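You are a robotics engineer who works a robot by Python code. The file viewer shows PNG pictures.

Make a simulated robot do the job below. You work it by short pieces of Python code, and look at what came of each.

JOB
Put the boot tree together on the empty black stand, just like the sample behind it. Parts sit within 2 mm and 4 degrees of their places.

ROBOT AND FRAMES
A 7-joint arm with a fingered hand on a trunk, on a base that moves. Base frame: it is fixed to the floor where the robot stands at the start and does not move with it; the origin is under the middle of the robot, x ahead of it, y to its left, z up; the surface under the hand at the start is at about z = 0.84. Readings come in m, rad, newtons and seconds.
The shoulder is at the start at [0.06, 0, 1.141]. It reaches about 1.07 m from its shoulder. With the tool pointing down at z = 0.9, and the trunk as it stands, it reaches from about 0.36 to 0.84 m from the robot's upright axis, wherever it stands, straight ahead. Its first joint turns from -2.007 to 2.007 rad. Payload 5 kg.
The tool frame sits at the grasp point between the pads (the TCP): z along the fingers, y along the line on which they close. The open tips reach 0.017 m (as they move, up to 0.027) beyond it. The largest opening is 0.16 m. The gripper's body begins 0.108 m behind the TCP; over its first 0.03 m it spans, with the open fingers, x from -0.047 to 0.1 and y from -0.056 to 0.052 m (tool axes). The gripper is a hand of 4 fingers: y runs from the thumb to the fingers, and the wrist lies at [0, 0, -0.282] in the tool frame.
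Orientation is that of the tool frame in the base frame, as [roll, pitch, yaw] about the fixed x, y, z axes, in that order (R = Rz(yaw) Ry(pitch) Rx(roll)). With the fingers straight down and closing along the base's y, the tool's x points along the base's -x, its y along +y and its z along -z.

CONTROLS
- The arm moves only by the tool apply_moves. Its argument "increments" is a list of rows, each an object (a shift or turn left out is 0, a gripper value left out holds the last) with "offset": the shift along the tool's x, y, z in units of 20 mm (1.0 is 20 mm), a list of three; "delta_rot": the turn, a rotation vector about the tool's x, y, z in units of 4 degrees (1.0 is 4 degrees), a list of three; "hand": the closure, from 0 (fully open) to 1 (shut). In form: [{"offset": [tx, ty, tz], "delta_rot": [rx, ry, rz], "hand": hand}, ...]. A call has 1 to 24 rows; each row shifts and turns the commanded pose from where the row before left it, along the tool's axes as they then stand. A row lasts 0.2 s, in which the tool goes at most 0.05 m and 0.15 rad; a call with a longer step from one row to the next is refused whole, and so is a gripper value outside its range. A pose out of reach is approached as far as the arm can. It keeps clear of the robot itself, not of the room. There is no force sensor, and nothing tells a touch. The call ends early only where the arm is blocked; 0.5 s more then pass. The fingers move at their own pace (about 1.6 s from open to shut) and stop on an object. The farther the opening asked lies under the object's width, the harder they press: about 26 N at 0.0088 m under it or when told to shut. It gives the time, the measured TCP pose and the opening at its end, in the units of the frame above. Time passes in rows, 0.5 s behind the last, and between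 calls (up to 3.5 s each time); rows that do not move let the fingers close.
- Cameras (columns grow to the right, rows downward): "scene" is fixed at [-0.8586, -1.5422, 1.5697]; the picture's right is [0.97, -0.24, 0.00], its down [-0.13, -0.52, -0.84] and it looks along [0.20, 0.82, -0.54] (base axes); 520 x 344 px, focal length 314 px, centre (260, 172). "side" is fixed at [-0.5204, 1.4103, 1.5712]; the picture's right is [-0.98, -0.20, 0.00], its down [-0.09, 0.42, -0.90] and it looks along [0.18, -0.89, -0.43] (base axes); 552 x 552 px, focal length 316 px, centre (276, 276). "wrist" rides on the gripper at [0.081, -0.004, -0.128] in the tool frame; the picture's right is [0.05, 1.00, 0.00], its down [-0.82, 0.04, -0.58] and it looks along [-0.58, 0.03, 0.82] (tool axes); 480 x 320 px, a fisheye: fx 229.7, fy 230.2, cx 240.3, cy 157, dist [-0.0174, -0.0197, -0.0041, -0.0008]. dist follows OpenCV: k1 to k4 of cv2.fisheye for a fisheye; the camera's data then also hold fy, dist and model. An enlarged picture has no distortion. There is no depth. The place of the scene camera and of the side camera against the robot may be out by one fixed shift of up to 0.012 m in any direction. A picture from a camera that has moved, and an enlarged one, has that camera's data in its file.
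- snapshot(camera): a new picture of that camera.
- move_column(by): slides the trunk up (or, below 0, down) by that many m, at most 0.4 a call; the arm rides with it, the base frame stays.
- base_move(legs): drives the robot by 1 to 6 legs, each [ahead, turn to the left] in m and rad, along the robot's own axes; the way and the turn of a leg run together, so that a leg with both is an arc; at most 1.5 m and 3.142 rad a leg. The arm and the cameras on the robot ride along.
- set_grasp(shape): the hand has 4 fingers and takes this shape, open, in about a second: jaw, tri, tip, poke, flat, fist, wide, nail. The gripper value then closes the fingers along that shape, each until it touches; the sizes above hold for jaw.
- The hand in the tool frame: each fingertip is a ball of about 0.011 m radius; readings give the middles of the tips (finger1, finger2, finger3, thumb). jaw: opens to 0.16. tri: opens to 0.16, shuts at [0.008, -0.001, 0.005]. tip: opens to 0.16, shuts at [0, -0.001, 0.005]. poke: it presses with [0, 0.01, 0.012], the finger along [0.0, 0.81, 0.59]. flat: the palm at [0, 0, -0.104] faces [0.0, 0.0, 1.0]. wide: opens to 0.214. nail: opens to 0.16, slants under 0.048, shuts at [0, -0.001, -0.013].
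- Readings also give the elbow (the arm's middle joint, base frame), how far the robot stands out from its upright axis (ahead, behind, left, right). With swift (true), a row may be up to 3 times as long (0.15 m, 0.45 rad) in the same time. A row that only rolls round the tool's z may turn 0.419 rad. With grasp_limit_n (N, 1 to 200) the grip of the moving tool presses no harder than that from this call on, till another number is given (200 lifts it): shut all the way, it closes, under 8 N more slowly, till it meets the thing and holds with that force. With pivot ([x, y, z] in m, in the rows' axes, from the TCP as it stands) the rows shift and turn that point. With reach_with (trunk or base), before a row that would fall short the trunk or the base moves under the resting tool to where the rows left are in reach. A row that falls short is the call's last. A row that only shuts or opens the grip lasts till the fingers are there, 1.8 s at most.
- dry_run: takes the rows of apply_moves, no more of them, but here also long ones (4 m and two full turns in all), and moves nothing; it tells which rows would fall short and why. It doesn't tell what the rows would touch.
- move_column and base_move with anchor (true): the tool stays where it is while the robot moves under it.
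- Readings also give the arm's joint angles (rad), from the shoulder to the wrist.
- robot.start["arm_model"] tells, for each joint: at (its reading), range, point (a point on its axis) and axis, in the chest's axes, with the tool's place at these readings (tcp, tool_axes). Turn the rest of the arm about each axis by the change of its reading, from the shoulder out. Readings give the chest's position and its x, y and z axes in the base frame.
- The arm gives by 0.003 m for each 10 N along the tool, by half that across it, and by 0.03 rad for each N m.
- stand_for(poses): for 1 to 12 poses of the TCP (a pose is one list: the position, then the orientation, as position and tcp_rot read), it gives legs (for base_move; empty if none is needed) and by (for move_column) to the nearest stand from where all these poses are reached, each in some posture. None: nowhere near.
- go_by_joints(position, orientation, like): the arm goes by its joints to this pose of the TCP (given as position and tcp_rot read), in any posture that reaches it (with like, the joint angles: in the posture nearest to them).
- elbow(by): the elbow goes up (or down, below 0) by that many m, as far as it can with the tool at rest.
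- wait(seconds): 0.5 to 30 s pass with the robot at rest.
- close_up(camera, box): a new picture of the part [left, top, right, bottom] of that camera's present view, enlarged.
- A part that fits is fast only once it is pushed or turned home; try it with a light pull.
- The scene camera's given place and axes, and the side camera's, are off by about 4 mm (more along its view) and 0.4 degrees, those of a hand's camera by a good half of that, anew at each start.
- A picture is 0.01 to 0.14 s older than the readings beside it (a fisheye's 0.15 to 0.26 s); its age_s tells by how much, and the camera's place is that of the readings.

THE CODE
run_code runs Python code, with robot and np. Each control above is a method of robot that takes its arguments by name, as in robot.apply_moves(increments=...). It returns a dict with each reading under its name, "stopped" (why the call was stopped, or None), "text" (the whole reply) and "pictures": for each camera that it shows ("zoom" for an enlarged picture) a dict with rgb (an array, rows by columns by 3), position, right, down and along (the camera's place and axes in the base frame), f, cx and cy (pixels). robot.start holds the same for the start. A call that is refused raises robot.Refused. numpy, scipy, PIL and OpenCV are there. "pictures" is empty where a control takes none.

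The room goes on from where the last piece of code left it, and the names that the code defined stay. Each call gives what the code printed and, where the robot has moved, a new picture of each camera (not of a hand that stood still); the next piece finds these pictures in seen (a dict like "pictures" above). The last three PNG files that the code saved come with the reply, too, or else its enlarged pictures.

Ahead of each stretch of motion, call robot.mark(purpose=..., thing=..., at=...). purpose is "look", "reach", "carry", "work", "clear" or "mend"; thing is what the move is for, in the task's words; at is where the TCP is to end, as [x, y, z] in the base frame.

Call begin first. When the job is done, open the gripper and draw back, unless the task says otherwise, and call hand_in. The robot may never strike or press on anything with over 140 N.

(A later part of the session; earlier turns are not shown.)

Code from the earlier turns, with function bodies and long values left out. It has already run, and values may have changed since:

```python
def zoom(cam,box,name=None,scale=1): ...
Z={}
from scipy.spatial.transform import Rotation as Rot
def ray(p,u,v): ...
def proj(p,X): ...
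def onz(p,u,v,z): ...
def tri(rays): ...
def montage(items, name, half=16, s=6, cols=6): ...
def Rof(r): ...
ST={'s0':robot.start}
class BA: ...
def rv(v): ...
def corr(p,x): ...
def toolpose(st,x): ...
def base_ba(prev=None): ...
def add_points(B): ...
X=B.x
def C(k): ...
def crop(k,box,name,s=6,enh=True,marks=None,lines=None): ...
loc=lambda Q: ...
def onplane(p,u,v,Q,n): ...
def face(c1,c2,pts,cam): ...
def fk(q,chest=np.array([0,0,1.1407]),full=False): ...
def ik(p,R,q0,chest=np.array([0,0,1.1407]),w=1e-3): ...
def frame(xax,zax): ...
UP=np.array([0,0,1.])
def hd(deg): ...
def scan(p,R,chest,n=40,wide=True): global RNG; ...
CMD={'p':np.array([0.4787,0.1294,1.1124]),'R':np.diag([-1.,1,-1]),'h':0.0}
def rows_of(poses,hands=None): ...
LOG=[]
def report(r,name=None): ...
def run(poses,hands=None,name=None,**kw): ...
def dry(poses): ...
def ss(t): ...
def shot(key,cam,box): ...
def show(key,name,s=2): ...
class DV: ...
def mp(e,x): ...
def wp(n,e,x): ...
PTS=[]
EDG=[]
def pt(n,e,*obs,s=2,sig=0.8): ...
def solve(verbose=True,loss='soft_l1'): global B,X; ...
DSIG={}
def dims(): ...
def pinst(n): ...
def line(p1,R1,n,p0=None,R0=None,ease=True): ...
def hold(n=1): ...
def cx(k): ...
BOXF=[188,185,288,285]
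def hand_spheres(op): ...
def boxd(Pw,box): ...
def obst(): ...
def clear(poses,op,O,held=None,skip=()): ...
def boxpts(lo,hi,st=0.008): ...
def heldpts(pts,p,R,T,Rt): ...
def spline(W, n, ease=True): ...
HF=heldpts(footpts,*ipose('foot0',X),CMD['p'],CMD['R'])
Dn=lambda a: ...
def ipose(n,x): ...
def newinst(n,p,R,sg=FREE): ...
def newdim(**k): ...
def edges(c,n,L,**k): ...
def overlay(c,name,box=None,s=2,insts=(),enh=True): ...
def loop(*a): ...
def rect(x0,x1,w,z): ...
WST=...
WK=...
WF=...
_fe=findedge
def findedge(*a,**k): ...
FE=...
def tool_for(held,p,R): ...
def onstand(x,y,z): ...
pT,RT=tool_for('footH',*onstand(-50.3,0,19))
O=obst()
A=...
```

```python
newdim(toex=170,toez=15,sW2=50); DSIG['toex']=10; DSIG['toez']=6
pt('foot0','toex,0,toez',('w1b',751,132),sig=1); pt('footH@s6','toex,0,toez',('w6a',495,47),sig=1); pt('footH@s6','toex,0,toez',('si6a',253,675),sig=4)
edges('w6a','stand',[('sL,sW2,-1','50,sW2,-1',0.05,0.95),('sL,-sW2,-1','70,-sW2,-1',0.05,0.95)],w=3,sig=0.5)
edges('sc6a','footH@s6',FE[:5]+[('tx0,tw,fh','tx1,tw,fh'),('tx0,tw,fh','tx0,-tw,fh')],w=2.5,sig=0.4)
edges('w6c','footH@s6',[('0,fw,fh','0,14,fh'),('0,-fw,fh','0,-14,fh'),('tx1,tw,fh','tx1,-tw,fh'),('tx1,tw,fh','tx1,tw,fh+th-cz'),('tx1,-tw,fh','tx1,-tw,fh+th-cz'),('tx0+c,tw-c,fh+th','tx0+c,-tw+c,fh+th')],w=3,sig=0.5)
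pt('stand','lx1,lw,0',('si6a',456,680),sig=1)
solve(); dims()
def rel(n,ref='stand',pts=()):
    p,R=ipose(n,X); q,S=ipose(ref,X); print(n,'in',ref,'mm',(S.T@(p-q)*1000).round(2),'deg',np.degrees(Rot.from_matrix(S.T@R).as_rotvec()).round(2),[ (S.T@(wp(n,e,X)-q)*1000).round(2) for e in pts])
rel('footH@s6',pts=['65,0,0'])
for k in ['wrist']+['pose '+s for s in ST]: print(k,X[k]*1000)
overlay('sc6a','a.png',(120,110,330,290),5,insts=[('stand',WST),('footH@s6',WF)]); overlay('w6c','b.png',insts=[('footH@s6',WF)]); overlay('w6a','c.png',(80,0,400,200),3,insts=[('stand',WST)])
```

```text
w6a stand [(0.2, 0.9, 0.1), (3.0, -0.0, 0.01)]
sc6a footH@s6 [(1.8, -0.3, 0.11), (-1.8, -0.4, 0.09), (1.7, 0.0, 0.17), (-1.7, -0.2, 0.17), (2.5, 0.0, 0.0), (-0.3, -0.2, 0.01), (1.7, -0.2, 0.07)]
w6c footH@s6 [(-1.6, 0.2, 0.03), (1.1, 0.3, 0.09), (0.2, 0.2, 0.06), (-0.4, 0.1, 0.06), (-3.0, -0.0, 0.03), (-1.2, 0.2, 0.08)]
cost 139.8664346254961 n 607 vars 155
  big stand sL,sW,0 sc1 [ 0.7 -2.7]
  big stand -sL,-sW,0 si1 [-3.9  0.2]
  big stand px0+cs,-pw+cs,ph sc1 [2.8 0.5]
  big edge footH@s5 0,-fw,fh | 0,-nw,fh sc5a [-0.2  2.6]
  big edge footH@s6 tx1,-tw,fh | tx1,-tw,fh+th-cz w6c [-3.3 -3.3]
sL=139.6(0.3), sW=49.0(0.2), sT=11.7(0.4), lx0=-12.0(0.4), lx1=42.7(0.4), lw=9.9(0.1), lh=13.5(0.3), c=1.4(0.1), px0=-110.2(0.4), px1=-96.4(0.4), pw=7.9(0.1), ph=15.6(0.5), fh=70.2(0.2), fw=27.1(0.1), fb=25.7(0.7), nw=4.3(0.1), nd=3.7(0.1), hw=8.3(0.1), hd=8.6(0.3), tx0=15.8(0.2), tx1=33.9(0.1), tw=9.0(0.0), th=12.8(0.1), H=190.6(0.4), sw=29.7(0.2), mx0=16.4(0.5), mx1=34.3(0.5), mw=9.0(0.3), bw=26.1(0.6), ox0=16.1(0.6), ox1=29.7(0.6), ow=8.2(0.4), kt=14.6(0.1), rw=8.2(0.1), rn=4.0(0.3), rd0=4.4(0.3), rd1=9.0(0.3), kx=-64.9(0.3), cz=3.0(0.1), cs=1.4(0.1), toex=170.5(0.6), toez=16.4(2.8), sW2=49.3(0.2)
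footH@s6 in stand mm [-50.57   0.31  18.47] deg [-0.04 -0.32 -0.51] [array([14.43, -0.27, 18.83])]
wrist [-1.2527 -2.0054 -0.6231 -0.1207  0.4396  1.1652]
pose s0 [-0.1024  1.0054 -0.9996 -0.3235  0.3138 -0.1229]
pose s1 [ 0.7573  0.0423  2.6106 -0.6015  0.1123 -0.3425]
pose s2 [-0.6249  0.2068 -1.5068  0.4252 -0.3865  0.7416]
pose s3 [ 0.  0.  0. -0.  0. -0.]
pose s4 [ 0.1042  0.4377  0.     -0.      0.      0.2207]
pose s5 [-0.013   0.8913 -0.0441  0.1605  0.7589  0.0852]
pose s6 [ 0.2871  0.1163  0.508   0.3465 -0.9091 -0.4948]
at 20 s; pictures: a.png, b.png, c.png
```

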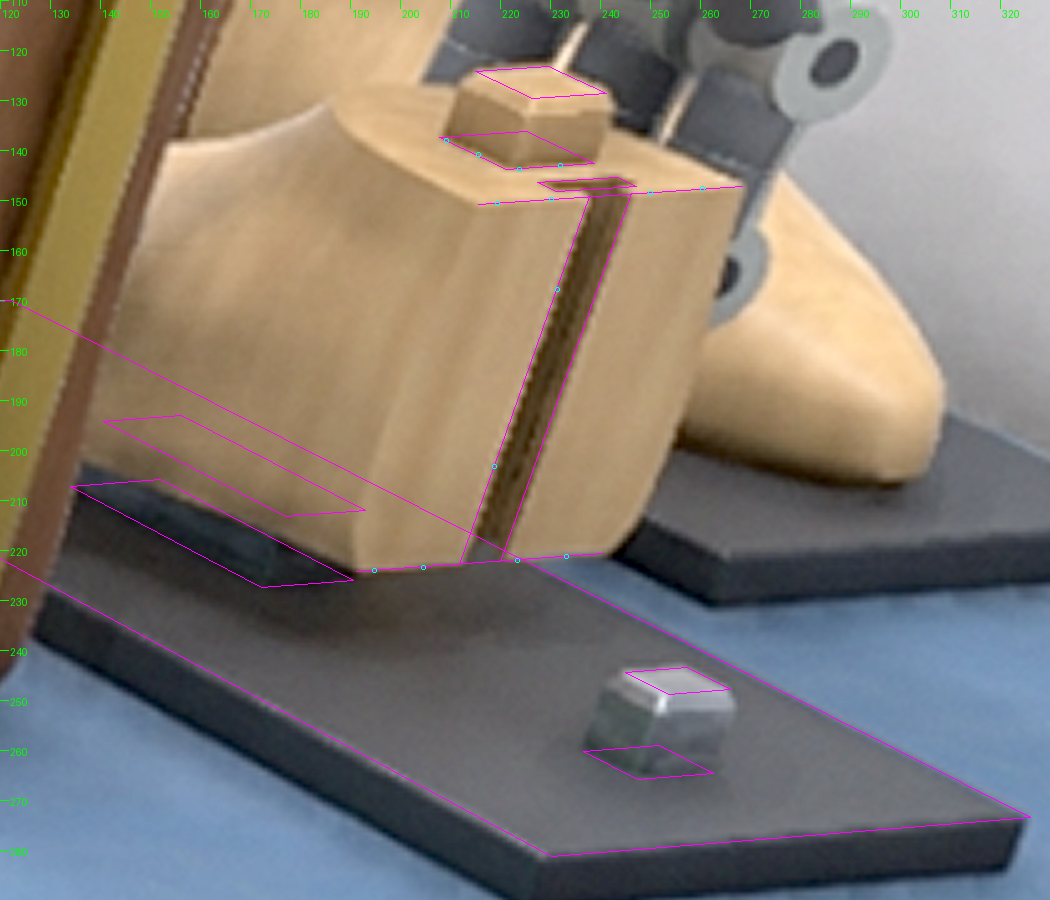

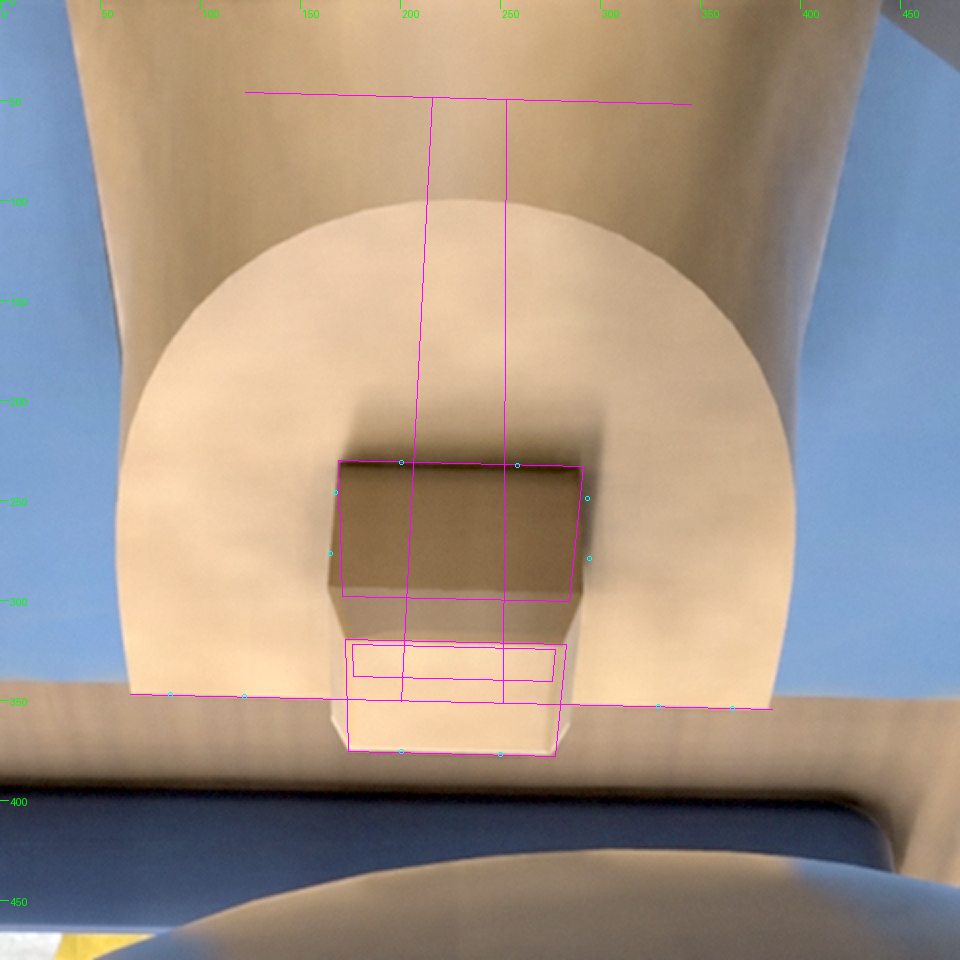

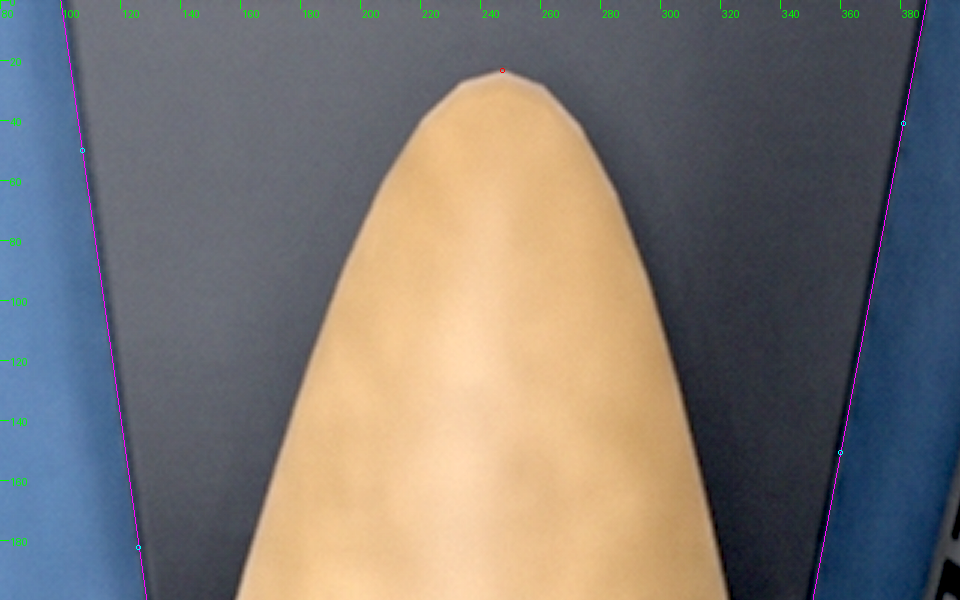

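```python
def corrected(n,p,R):
    a,A_=ipose(n,X); D=R@A_.T; return p+D@(CMD['p']-a),D@CMD['R']
p1,R1=corrected('footH@s6',*onstand(-50.3,0,16.5))
poses=line(p1,R1,2,ease=False)+line(p1-UP*0.007,R1,3,p1,R1,False)+line(p1-UP*0.0195,R1,4,p1-UP*0.007,R1,False)
r=run(poses,None,'s7')
def look_foot(st):
    shot('w%sc'%st,'wrist',BOXF); shot('w%sa'%st,'wrist',[130,0,350,220]); shot('sc%sa'%st,'scene',[420,70,500,123]); shot('si%sa'%st,'side',[75,220,155,300])
look_foot(7); X['pose s7']=np.zeros(6)
rel('footH@s7')
overlay('sc7a','a.png',(120,110,330,290),5,insts=[('stand',WST[:4]),('footH@s7',WF)]); overlay('w7c','b.png',insts=[('footH@s7',WF)]); overlay('si7a','c.png',(100,170,360,400),4)
```

```text
t 21.8 stopped None pos [0.7044, 0.0256, 0.888] meas-cmd mm [-0.   0.4  3. ] mrad [ 2.1  0.1 -1.2] open 0.0666
 q [-0.084, 0.82, -0.063, 1.401, -0.243, 1.084, -0.222] elbow [0.367, 0.0211, 1.3762] chest [0.0003, 0.0002, 1.142]
 tips [[0.0299, 0.0402, 0.0061], [0.0004, 0.0422, 0.0056], [-0.0298, 0.0423, 0.0063], [-0.0003, -0.0479, 0.004]]
 fk-cmd [0.8 0.9 4.6] [ 2.4  0.8 -1.8]
footH@s7 in stand mm [-50.45  -0.59   0.03] deg [0.01 0.03 0.32] []
at 22 s; pictures: scene, wrist, side, a.png, b.png, c.png
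```

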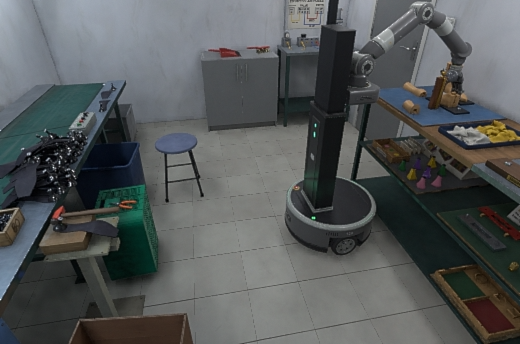

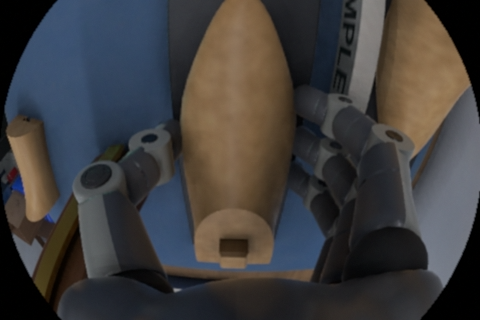

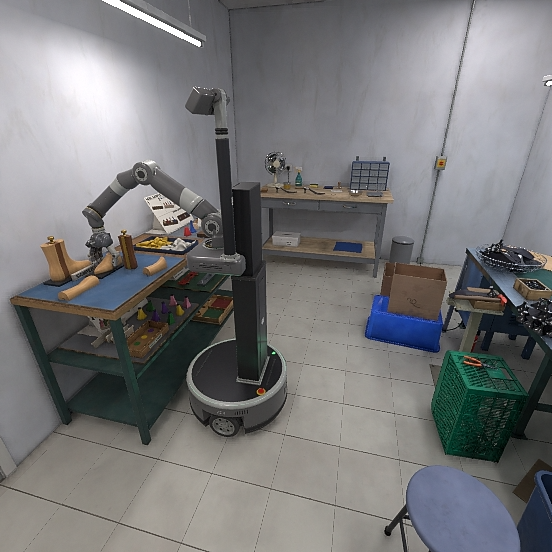

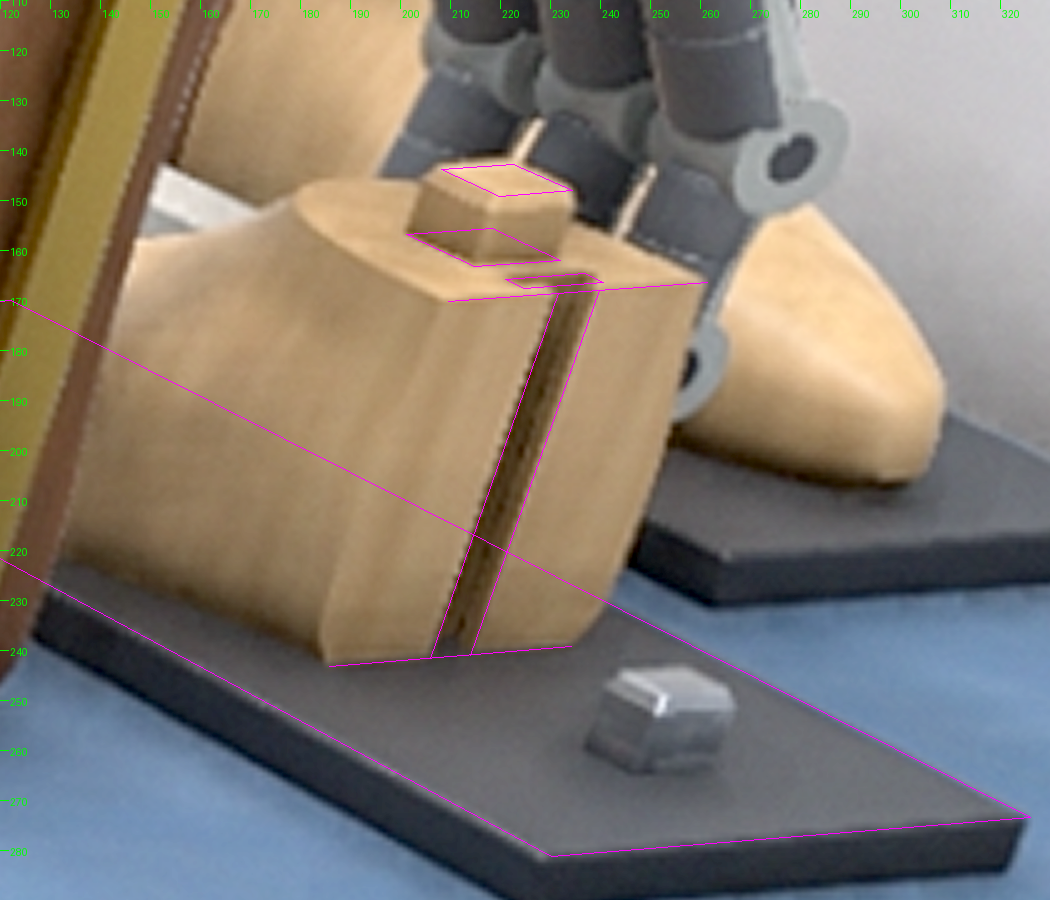

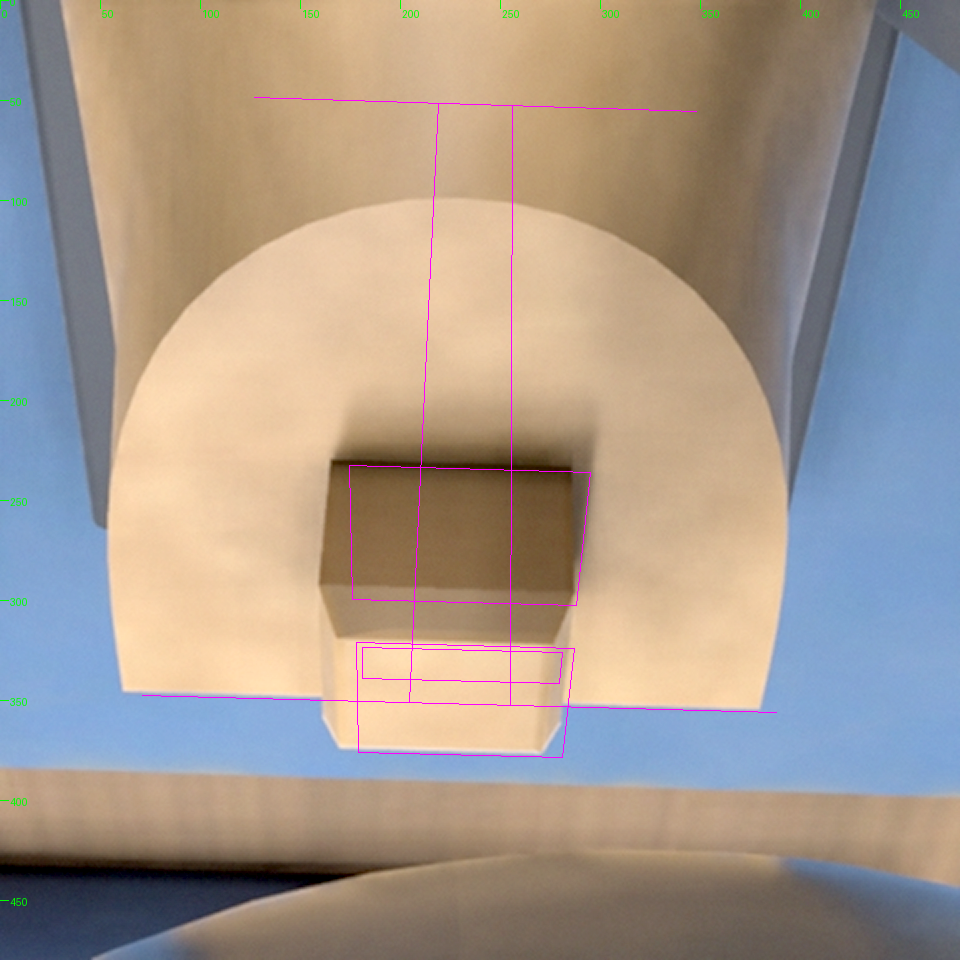

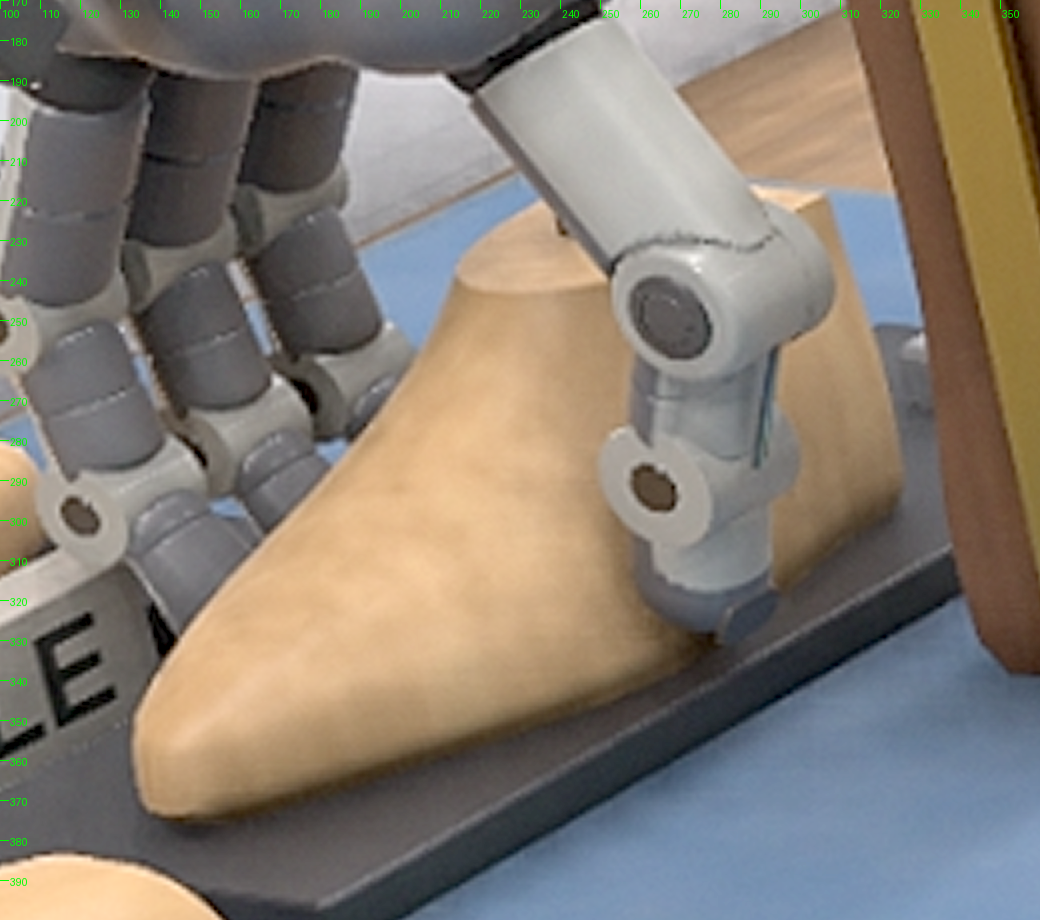

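```python
seenst={}
for k,p in Z.items():
    if p['cam']=='wrist':
        T,R=toolpose(p['st'],{}); Rc=np.stack([p['right'],p['down'],p['along']],1)
        print(k,p['st'],(R.T@(p['position']-T)*1000).round(2),(Rot.from_matrix(R.T@Rc).as_rotvec()).round(4))
for n,pc,Rc,r in LOG:
    print(n,((np.array(r['position'])-pc)*1000).round(1),(X.get('pose '+n,np.zeros(6))[3:]*1000).round(1))
```

```text
w1 s0 [  81.29   -5.11 -128.1 ] [-0.4903 -0.4671  1.4652]
w2 s0 [  81.29   -5.11 -128.1 ] [-0.4903 -0.4671  1.4652]
w3 s0 [  81.29   -5.11 -128.1 ] [-0.4903 -0.4671  1.4652]
w1a s1 [  81.13   -4.37 -127.96] [-0.4896 -0.4691  1.4664]
w1b s1 [  81.13   -4.37 -127.96] [-0.4896 -0.4691  1.4664]
w1c s1 [  81.13   -4.37 -127.96] [-0.4896 -0.4691  1.4664]
w1d s1 [  81.13   -4.37 -127.96] [-0.4896 -0.4691  1.4664]
w1e s1 [  81.13   -4.37 -127.96] [-0.4896 -0.4691  1.4664]
w2a s2 [  79.66   -4.65 -128.8 ] [-0.49   -0.467   1.4675]
w2b s2 [  79.66   -4.65 -128.8 ] [-0.49   -0.467   1.4675]
w2c s2 [  79.66   -4.65 -128.8 ] [-0.49   -0.467   1.4675]
w2d s2 [  79.66   -4.65 -128.8 ] [-0.49   -0.467   1.4675]
w3c s3 [  79.76   -4.77 -128.64] [-0.4912 -0.4674  1.4675]
w3d s3 [  79.76   -4.77 -128.64] [-0.4912 -0.4674  1.4675]
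w3e s3 [  79.76   -4.77 -128.64] [-0.4912 -0.4674  1.4675]
w4c s4 [  82.69   -3.76 -128.03] [-0.4917 -0.4673  1.4658]
w4d s4 [  82.69   -3.76 -128.03] [-0.4917 -0.4673  1.4658]
w5a s5 [  81.13   -3.96 -127.56] [-0.4883 -0.4671  1.4662]
w5c s5 [  81.13   -3.96 -127.56] [-0.4883 -0.4671  1.4662]
w5p s5 [  81.13   -3.96 -127.56] [-0.4883 -0.4671  1.4662]
w5q s5 [  81.13   -3.96 -127.56] [-0.4883 -0.4671  1.4662]
w5d s5 [  81.13   -3.96 -127.56] [-0.4883 -0.4671  1.4662]
w5k s5 [  81.13   -3.96 -127.56] [-0.4883 -0.4671  1.4662]
w6c s6 [  79.61   -3.99 -126.67] [-0.4893 -0.4663  1.4667]
w6a s6 [  79.61   -3.99 -126.67] [-0.4893 -0.4663  1.4667]
w7c s7 [  81.5    -4.68 -127.36] [-0.4889 -0.468   1.4654]
w7a s7 [  81.5    -4.68 -127.36] [-0.4889 -0.468   1.4654]
s1 [ 0.5  0.3 -1.8] [-0.6  0.1 -0.3]
s2 [-0.1  0.8  0.1] [ 0.4 -0.4  0.7]
s3 [-0.3  0.5  0.1] [-0.  0. -0.]
s4 [-1.  -0.3  0. ] [-0.   0.   0.2]
s5 [-0.4 -0.3 -0.2] [0.2 0.8 0.1]
s6 [-0.5  1.5  0.5] [ 0.3 -0.9 -0.5]
s7 [-0.   0.4  3. ] [0. 0. 0.]
at 22 s; pictures: none, as the robot has not moved
```

```python
def campose(p): return np.array(p['position'],float),Rot.from_matrix(np.stack([p['right'],p['down'],p['along']],1)).as_matrix()
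def camreads():
    d={}
    for k,p in Z.items():
        if p['cam']=='wrist': d[p['st']]=campose(p)
    return d
cr=camreads(); MP=np.mean([toolpose(s,{})[1].T@(c[0]-toolpose(s,{})[0]) for s,c in cr.items()],0); MR=Rot.from_matrix([toolpose(s,{})[1].T@c[1] for s,c in cr.items()]).mean().as_matrix()
_TP={}
def toolpose(st,x):
    if st not in _TP: _TP[st]=(np.array(ST[st]['position']),Rof(ST[st]['tcp_rot']))
    T,R=_TP[st]; n='pose '+st
    if n in x: e=x[n]; return T+e[3:],rv(e[:3])@R
    return T,R
def corr(p,x):
    q=dict(p)
    if p['cam']=='wrist':
        T,R=toolpose(p['st'],x); c=x['wrist']; Rc=R@MR; pos=T+R@MP+Rc@c[3:]; Rc=Rc@rv(c[:3])
    else:
        Rc=np.stack([p['right'],p['down'],p['along']],1); c=x[p['cam']]; pos=p['position']+Rc@c[3:]+x['shift']; Rc=Rc@rv(c[:3])
    q['position']=pos; q['right'],q['down'],q['along']=Rc.T
    return q
def base_ba(prev=None):
    B=BA()
    if prev: B.x={k:v.copy() for k,v in prev.items()}
    for c in('side','scene'): B.var(c,np.zeros(6),[.005]*3+[.003,.003,.005])
    B.var('shift',np.zeros(3),.007); B.var('wrist',np.zeros(6),[.003]*3+[.0017,.0017,.003])
    cr=camreads()
    for st in ST:
        T,R=toolpose(st,{}); mu=np.zeros(6); sg=np.array([.0012]*3+[.0007]*3)
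        if st in cr:
            cp,cR=cr[st]; R2=cR@MR.T; mu=np.r_[Rot.from_matrix(R2@R.T).as_rotvec(),cp-R@MP-T]/2; sg=sg/1.3
        B.var('pose '+st,mu,sg)
    return B
EDG[:]=[e for e in EDG if not(e[3]=='w6c' and e[1]=='tx1,-tw,fh') and not(e[3]=='sc5a' and e[1]=='0,-fw,fh')]
PTS[:]=[a for a in PTS if not(a[0]=='stand' and a[2]=='si1')]
solve(); rel('footH@s6'); rel('footH@s7')
robot.mark(purpose='work',thing='foot of the boot tree',at=[float(a) for a in CMD['p']+UP*0.003])
p0=CMD['p'].copy(); R0_=CMD['R'].copy()
poses=[(p0+UP*d,R0_) for d in(-0.002,-0.004,-0.004,0.0,0.003,0.0055)]
r=run(poses,None,'s8'); look_foot(8); X['pose s8']=np.zeros(6); rel('footH@s8')
overlay('sc8a','a.png',(120,110,330,290),5,insts=[('stand',WST[:4]),('footH@s7',WF)]);  overlay('si8a','c.png',(100,170,360,400),4)
```

```text
cost 117.90630366523675 n 607 vars 161
  big stand sL,sW,0 sc1 [ 0.5 -2.9]
  big sastand -sL,-sW,0 sc1 [ 0.6 -2.5]
  big stand px0+cs,-pw+cs,ph sc1 [2.8 0.4]
footH@s6 in stand mm [-50.84   0.43  18.51] deg [-0.1  -0.31 -0.48] []
footH@s7 in stand mm [-50.13   0.03   0.19] deg [0.01 0.07 0.39] []
t 23.3 stopped None pos [0.7051, 0.0263, 0.8918] meas-cmd mm [0.7 1.1 1.3] mrad [ 2.2  1.1 -0.2] open 0.0665
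 q [-0.082, 0.815, -0.063, 1.405, -0.244, 1.087, -0.227] elbow [0.3677, 0.0226, 1.3769] chest [0.0003, -0.0003, 1.1414]
 tips [[0.0299, 0.0402, 0.0061], [0.0004, 0.0422, 0.0056], [-0.0298, 0.0423, 0.0063], [0.0, -0.0494, 0.003]]
 fk-cmd [-0.5 -0.9  0.4] [2.6 2.3 0.1]
footH@s8 in stand mm [-49.73  -0.81   4.26] deg [0.03 0.07 0.43] []
at 23 s; pictures: scene, wrist, side, a.png, c.png
```

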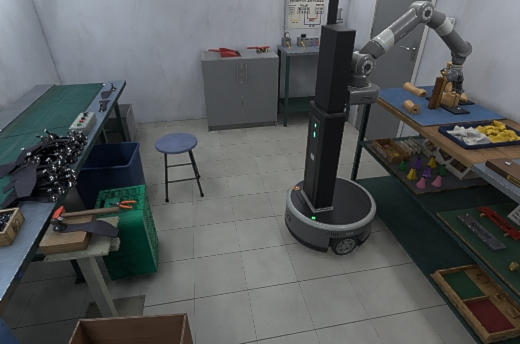

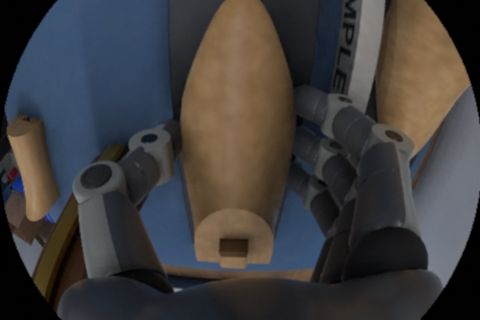

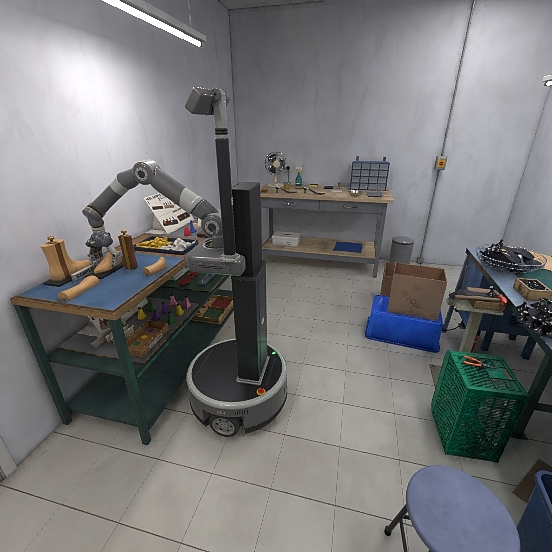

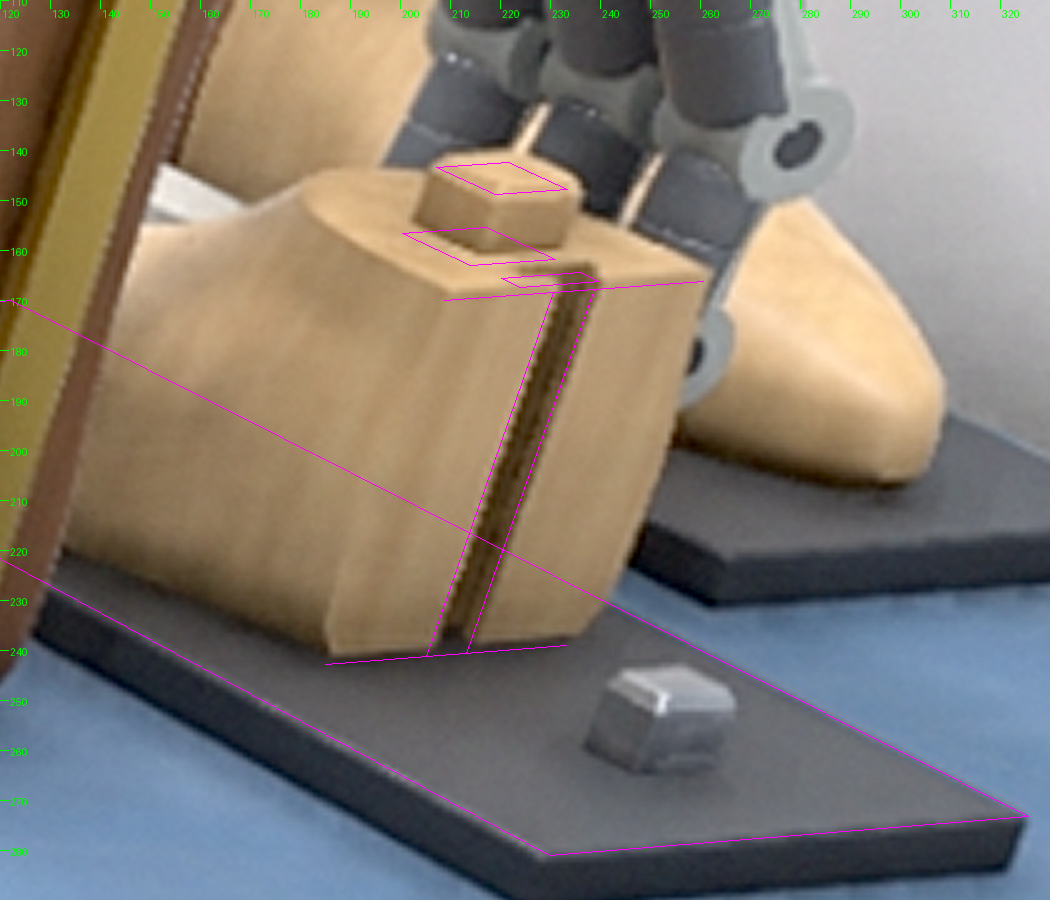

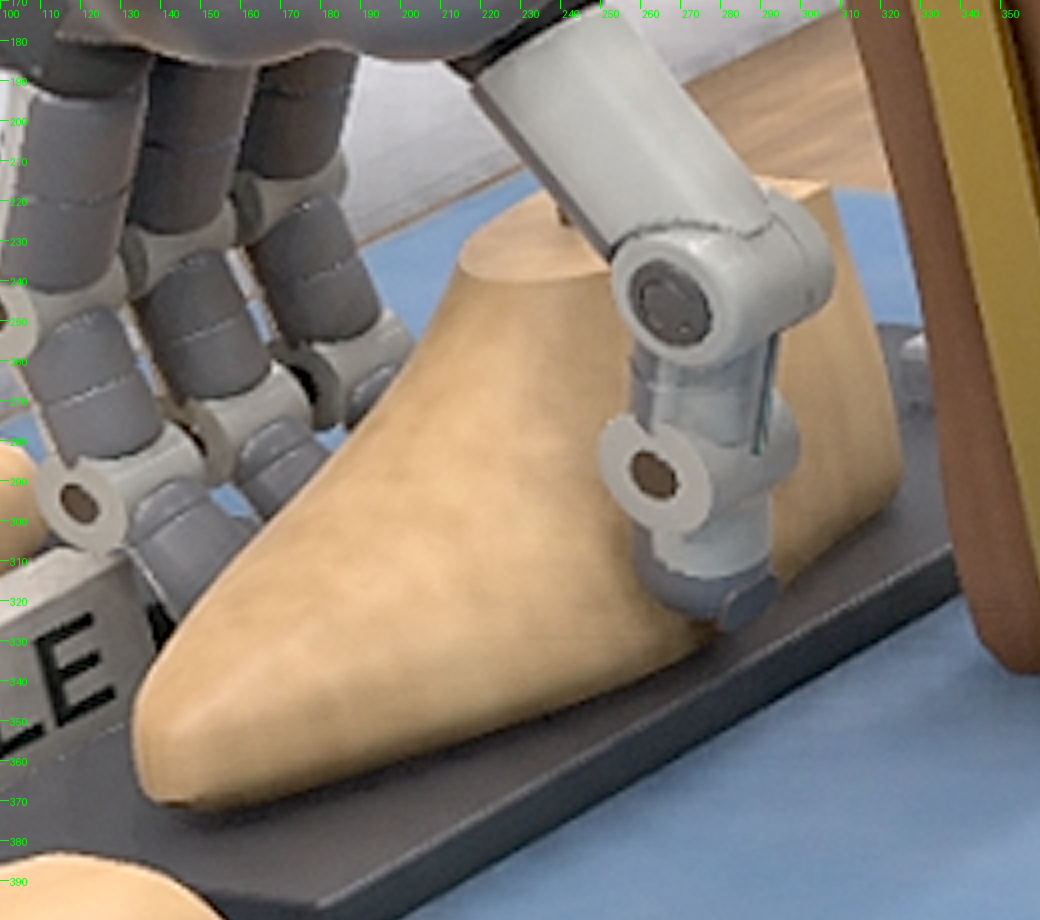

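```python
seat=p0+UP*0.003
robot.mark(purpose='work',thing='foot of the boot tree',at=[float(a) for a in seat])
poses=[(seat+UP*d,R0_) for d in(0.010,0.017,0.017,0.012,0.007,0.002,-0.003,-0.007,-0.011,-0.011)]
r=run(poses,None,'s9'); look_foot(9); X['pose s9']=np.zeros(6); rel('footH@s9')
poses=[(seat+UP*d,R0_) for d in(-0.005,0.0,0.0015)]
r=run(poses,None,'s10'); look_foot(10); X['pose s10']=np.zeros(6); rel('footH@s10')
for s in (7,8,9,10): edges('sc%da'%s,'footH@s7',FE[:4],add=False,w=3.5)
overlay('sc9a','a.png',(120,110,330,290),5,insts=[('stand',WST[:4]),('footH@s7',WF)]); overlay('sc10a','b.png',(120,110,330,290),5,insts=[('stand',WST[:4]),('footH@s7',WF)])
```

```text
t 25.5 stopped None pos [0.705, 0.0244, 0.887] meas-cmd mm [ 0.6 -0.8 10. ] mrad [2.2 1.1 1.8] open 0.0665
 q [-0.082, 0.826, -0.061, 1.398, -0.243, 1.084, -0.227] elbow [0.3698, 0.0249, 1.3744] chest [-0.001, -0.0001, 1.1418]
 tips [[0.0299, 0.0402, 0.0061], [0.0004, 0.0422, 0.0056], [-0.0298, 0.0423, 0.0063], [0.0, -0.0494, 0.003]]
 fk-cmd [-0.6  0.5  9.5] [3.5 3.9 2.7]
footH@s9 in stand mm [-51.63  -0.95  -0.54] deg [0.03 0.07 0.54] []
t 26.3 stopped None pos [0.7047, 0.0264, 0.8894] meas-cmd mm [ 0.3  1.2 -0.1] mrad [1.3 4.2 1.8] open 0.0665
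 q [-0.084, 0.819, -0.063, 1.401, -0.246, 1.087, -0.227] elbow [0.3692, 0.0209, 1.3771] chest [0.0002, -0.0016, 1.1404]
 tips [[0.0299, 0.0402, 0.0061], [0.0004, 0.0422, 0.0056], [-0.0298, 0.0423, 0.0063], [0.0003, -0.0484, 0.0047]]
 fk-cmd [ 0.3 -1.4 -0.9] [0.8 2.3 3.5]
footH@s10 in stand mm [-49.67  -0.48   1.94] deg [0.2  0.13 0.54] []
sc7a footH@s7 [(-0.9, -2.6, 0.26), (0.2, 0.2, 0.05), (-0.1, 0.4, 0.01), (0.2, 0.1, 0.13)]
sc8a footH@s7 [(-1.8, -0.4, 0.13), (1.9, 0.1, 0.04), (-1.6, -0.0, 0.09), (1.9, -0.2, 0.08)]
sc9a footH@s7 [(-0.1, -0.6, 0.15), (0.1, -0.2, 0.15), (0.1, 0.3, 0.14), (0.0, 0.2, 0.09)]
sc10a footH@s7 [(-0.0, -0.5, 0.09), (0.1, -0.2, 0.12), (0.1, 0.1, 0.01), (0.0, -0.4, 0.15)]
at 26 s; pictures: scene, wrist, side, a.png, b.png
```

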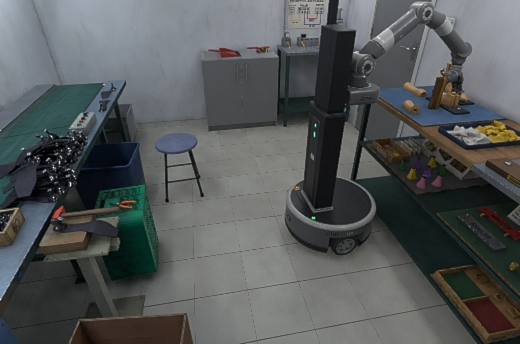

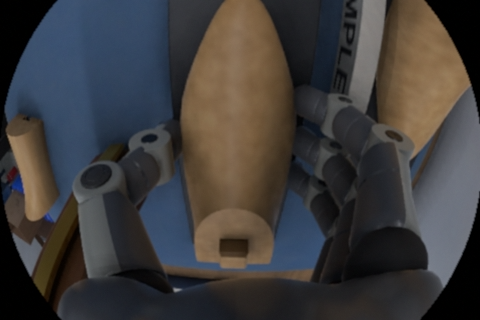

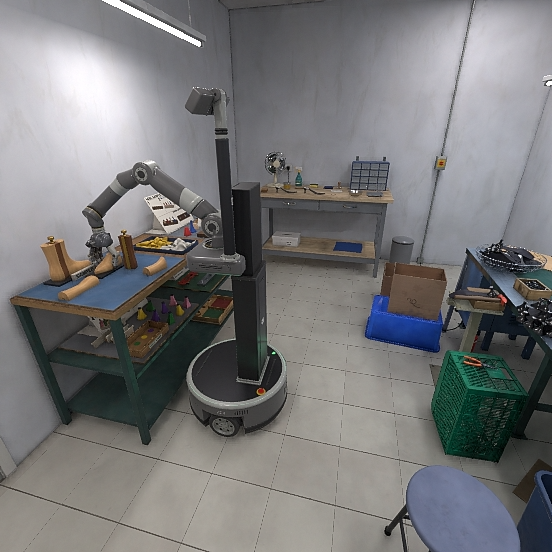

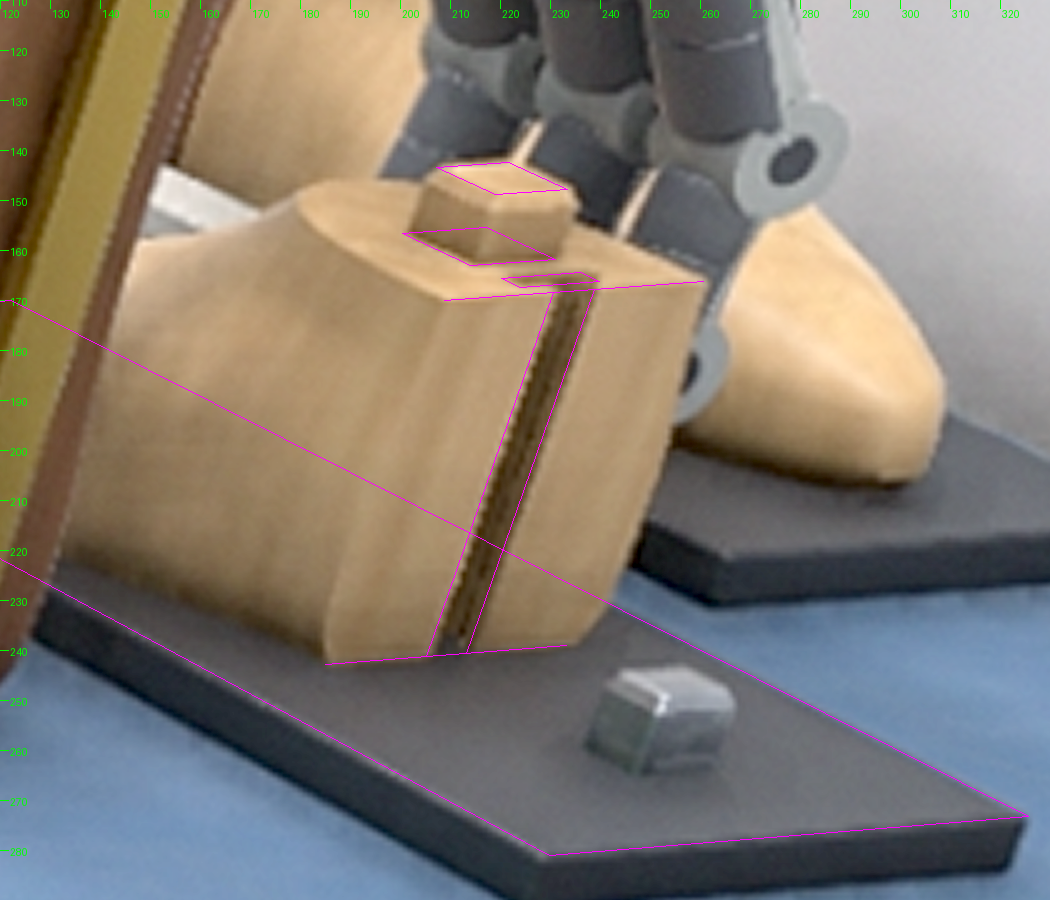

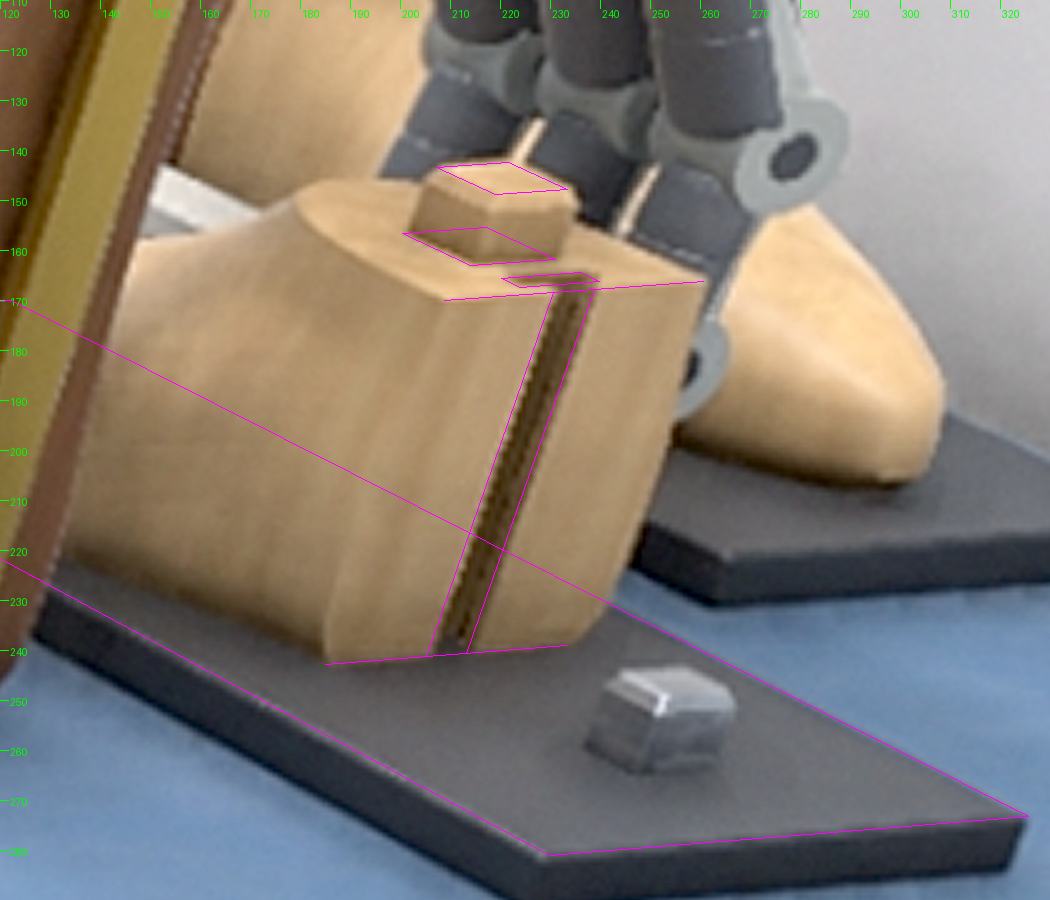

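```python
r=run([(seat+UP*0.0035,R0_)],None,'s11'); look_foot(11); X['pose s11']=np.zeros(6); rel('footH@s11')
for s in (7,8,9,10,11): edges('sc%da'%s,'footH@s7',FE[:4],add=False,w=3.5)
for s in (6,7,8,9,10,11): edges('w%dc'%s,'footH@s%d'%s,[('0,fw,fh','0,14,fh'),('tx1,tw,fh','tx1,-tw,fh'),('tx0+c,tw-c,fh+th','tx0+c,-tw+c,fh+th'),('tx1,tw,fh','tx1,tw,fh+th-cz')],add=False,w=8)
overlay('sc11a','a.png',(120,110,330,290),5,insts=[('stand',WST[:4]),('footH@s7',WF)])
```

```text
t 26.9 stopped None pos [0.7046, 0.0267, 0.8907] meas-cmd mm [ 0.2  1.5 -0.8] mrad [ 2.1  0.1 -0.2] open 0.0665
 q [-0.082, 0.813, -0.063, 1.405, -0.244, 1.086, -0.227] elbow [0.3666, 0.0253, 1.3765] chest [0.0001, -0.0016, 1.1407]
 tips [[0.0299, 0.0402, 0.0061], [0.0004, 0.0422, 0.0056], [-0.0298, 0.0423, 0.0063], [0.0003, -0.0484, 0.0047]]
 fk-cmd [ 0.  -2.3 -0. ] [ 2.5 -0.5  0.6]
footH@s11 in stand mm [-49.35  -0.32   3.16] deg [-0.03  0.07  0.43] []
sc7a footH@s7 [(-0.9, -2.6, 0.26), (0.2, 0.2, 0.05), (-0.1, 0.4, 0.01), (0.2, 0.1, 0.13)]
sc8a footH@s7 [(-1.8, -0.4, 0.13), (1.9, 0.1, 0.04), (-1.6, -0.0, 0.09), (1.9, -0.2, 0.08)]
sc9a footH@s7 [(-0.1, -0.6, 0.15), (0.1, -0.2, 0.15), (0.1, 0.3, 0.14), (0.0, 0.2, 0.09)]
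sc10a footH@s7 [(-0.0, -0.5, 0.09), (0.1, -0.2, 0.12), (0.1, 0.1, 0.01), (0.0, -0.4, 0.15)]
sc11a footH@s7 [(-1.6, 0.0, 0.07), (1.7, -0.0, 0.03), (-1.7, 0.1, 0.04), (1.8, -0.1, 0.08)]
w6c footH@s6 [(-0.1, 0.0, 0.04), (-0.2, 0.0, 0.08), (-0.1, -0.0, 0.09), (0.3, 0.0, 0.05)]
w7c footH@s7 [(-0.8, 0.1, 0.04), (-0.7, 0.4, 0.08), (-0.6, 0.4, 0.05), (4.5, 0.5, 0.05)]
w8c footH@s8 [(-2.8, 0.2, 0.04), (-1.5, 0.5, 0.06), (-2.1, 0.4, 0.04), (5.0, 0.5, 0.06)]
w9c footH@s9 [(2.6, 0.1, 0.06), (2.5, 0.1, 0.11), (3.0, -0.0, 0.06), (2.9, 0.2, 0.06)]
w10c footH@s10 [(-0.9, 0.2, 0.04), (-0.6, 0.4, 0.06), (-0.6, 0.4, 0.05), (4.4, 0.4, 0.03)]
w11c footH@s11 [(-4.1, 0.4, 0.04), (-2.1, 0.7, 0.1), (-3.1, 0.6, 0.05), (4.7, 0.5, 0.02)]
at 27 s; pictures: scene, wrist, side, a.png
```

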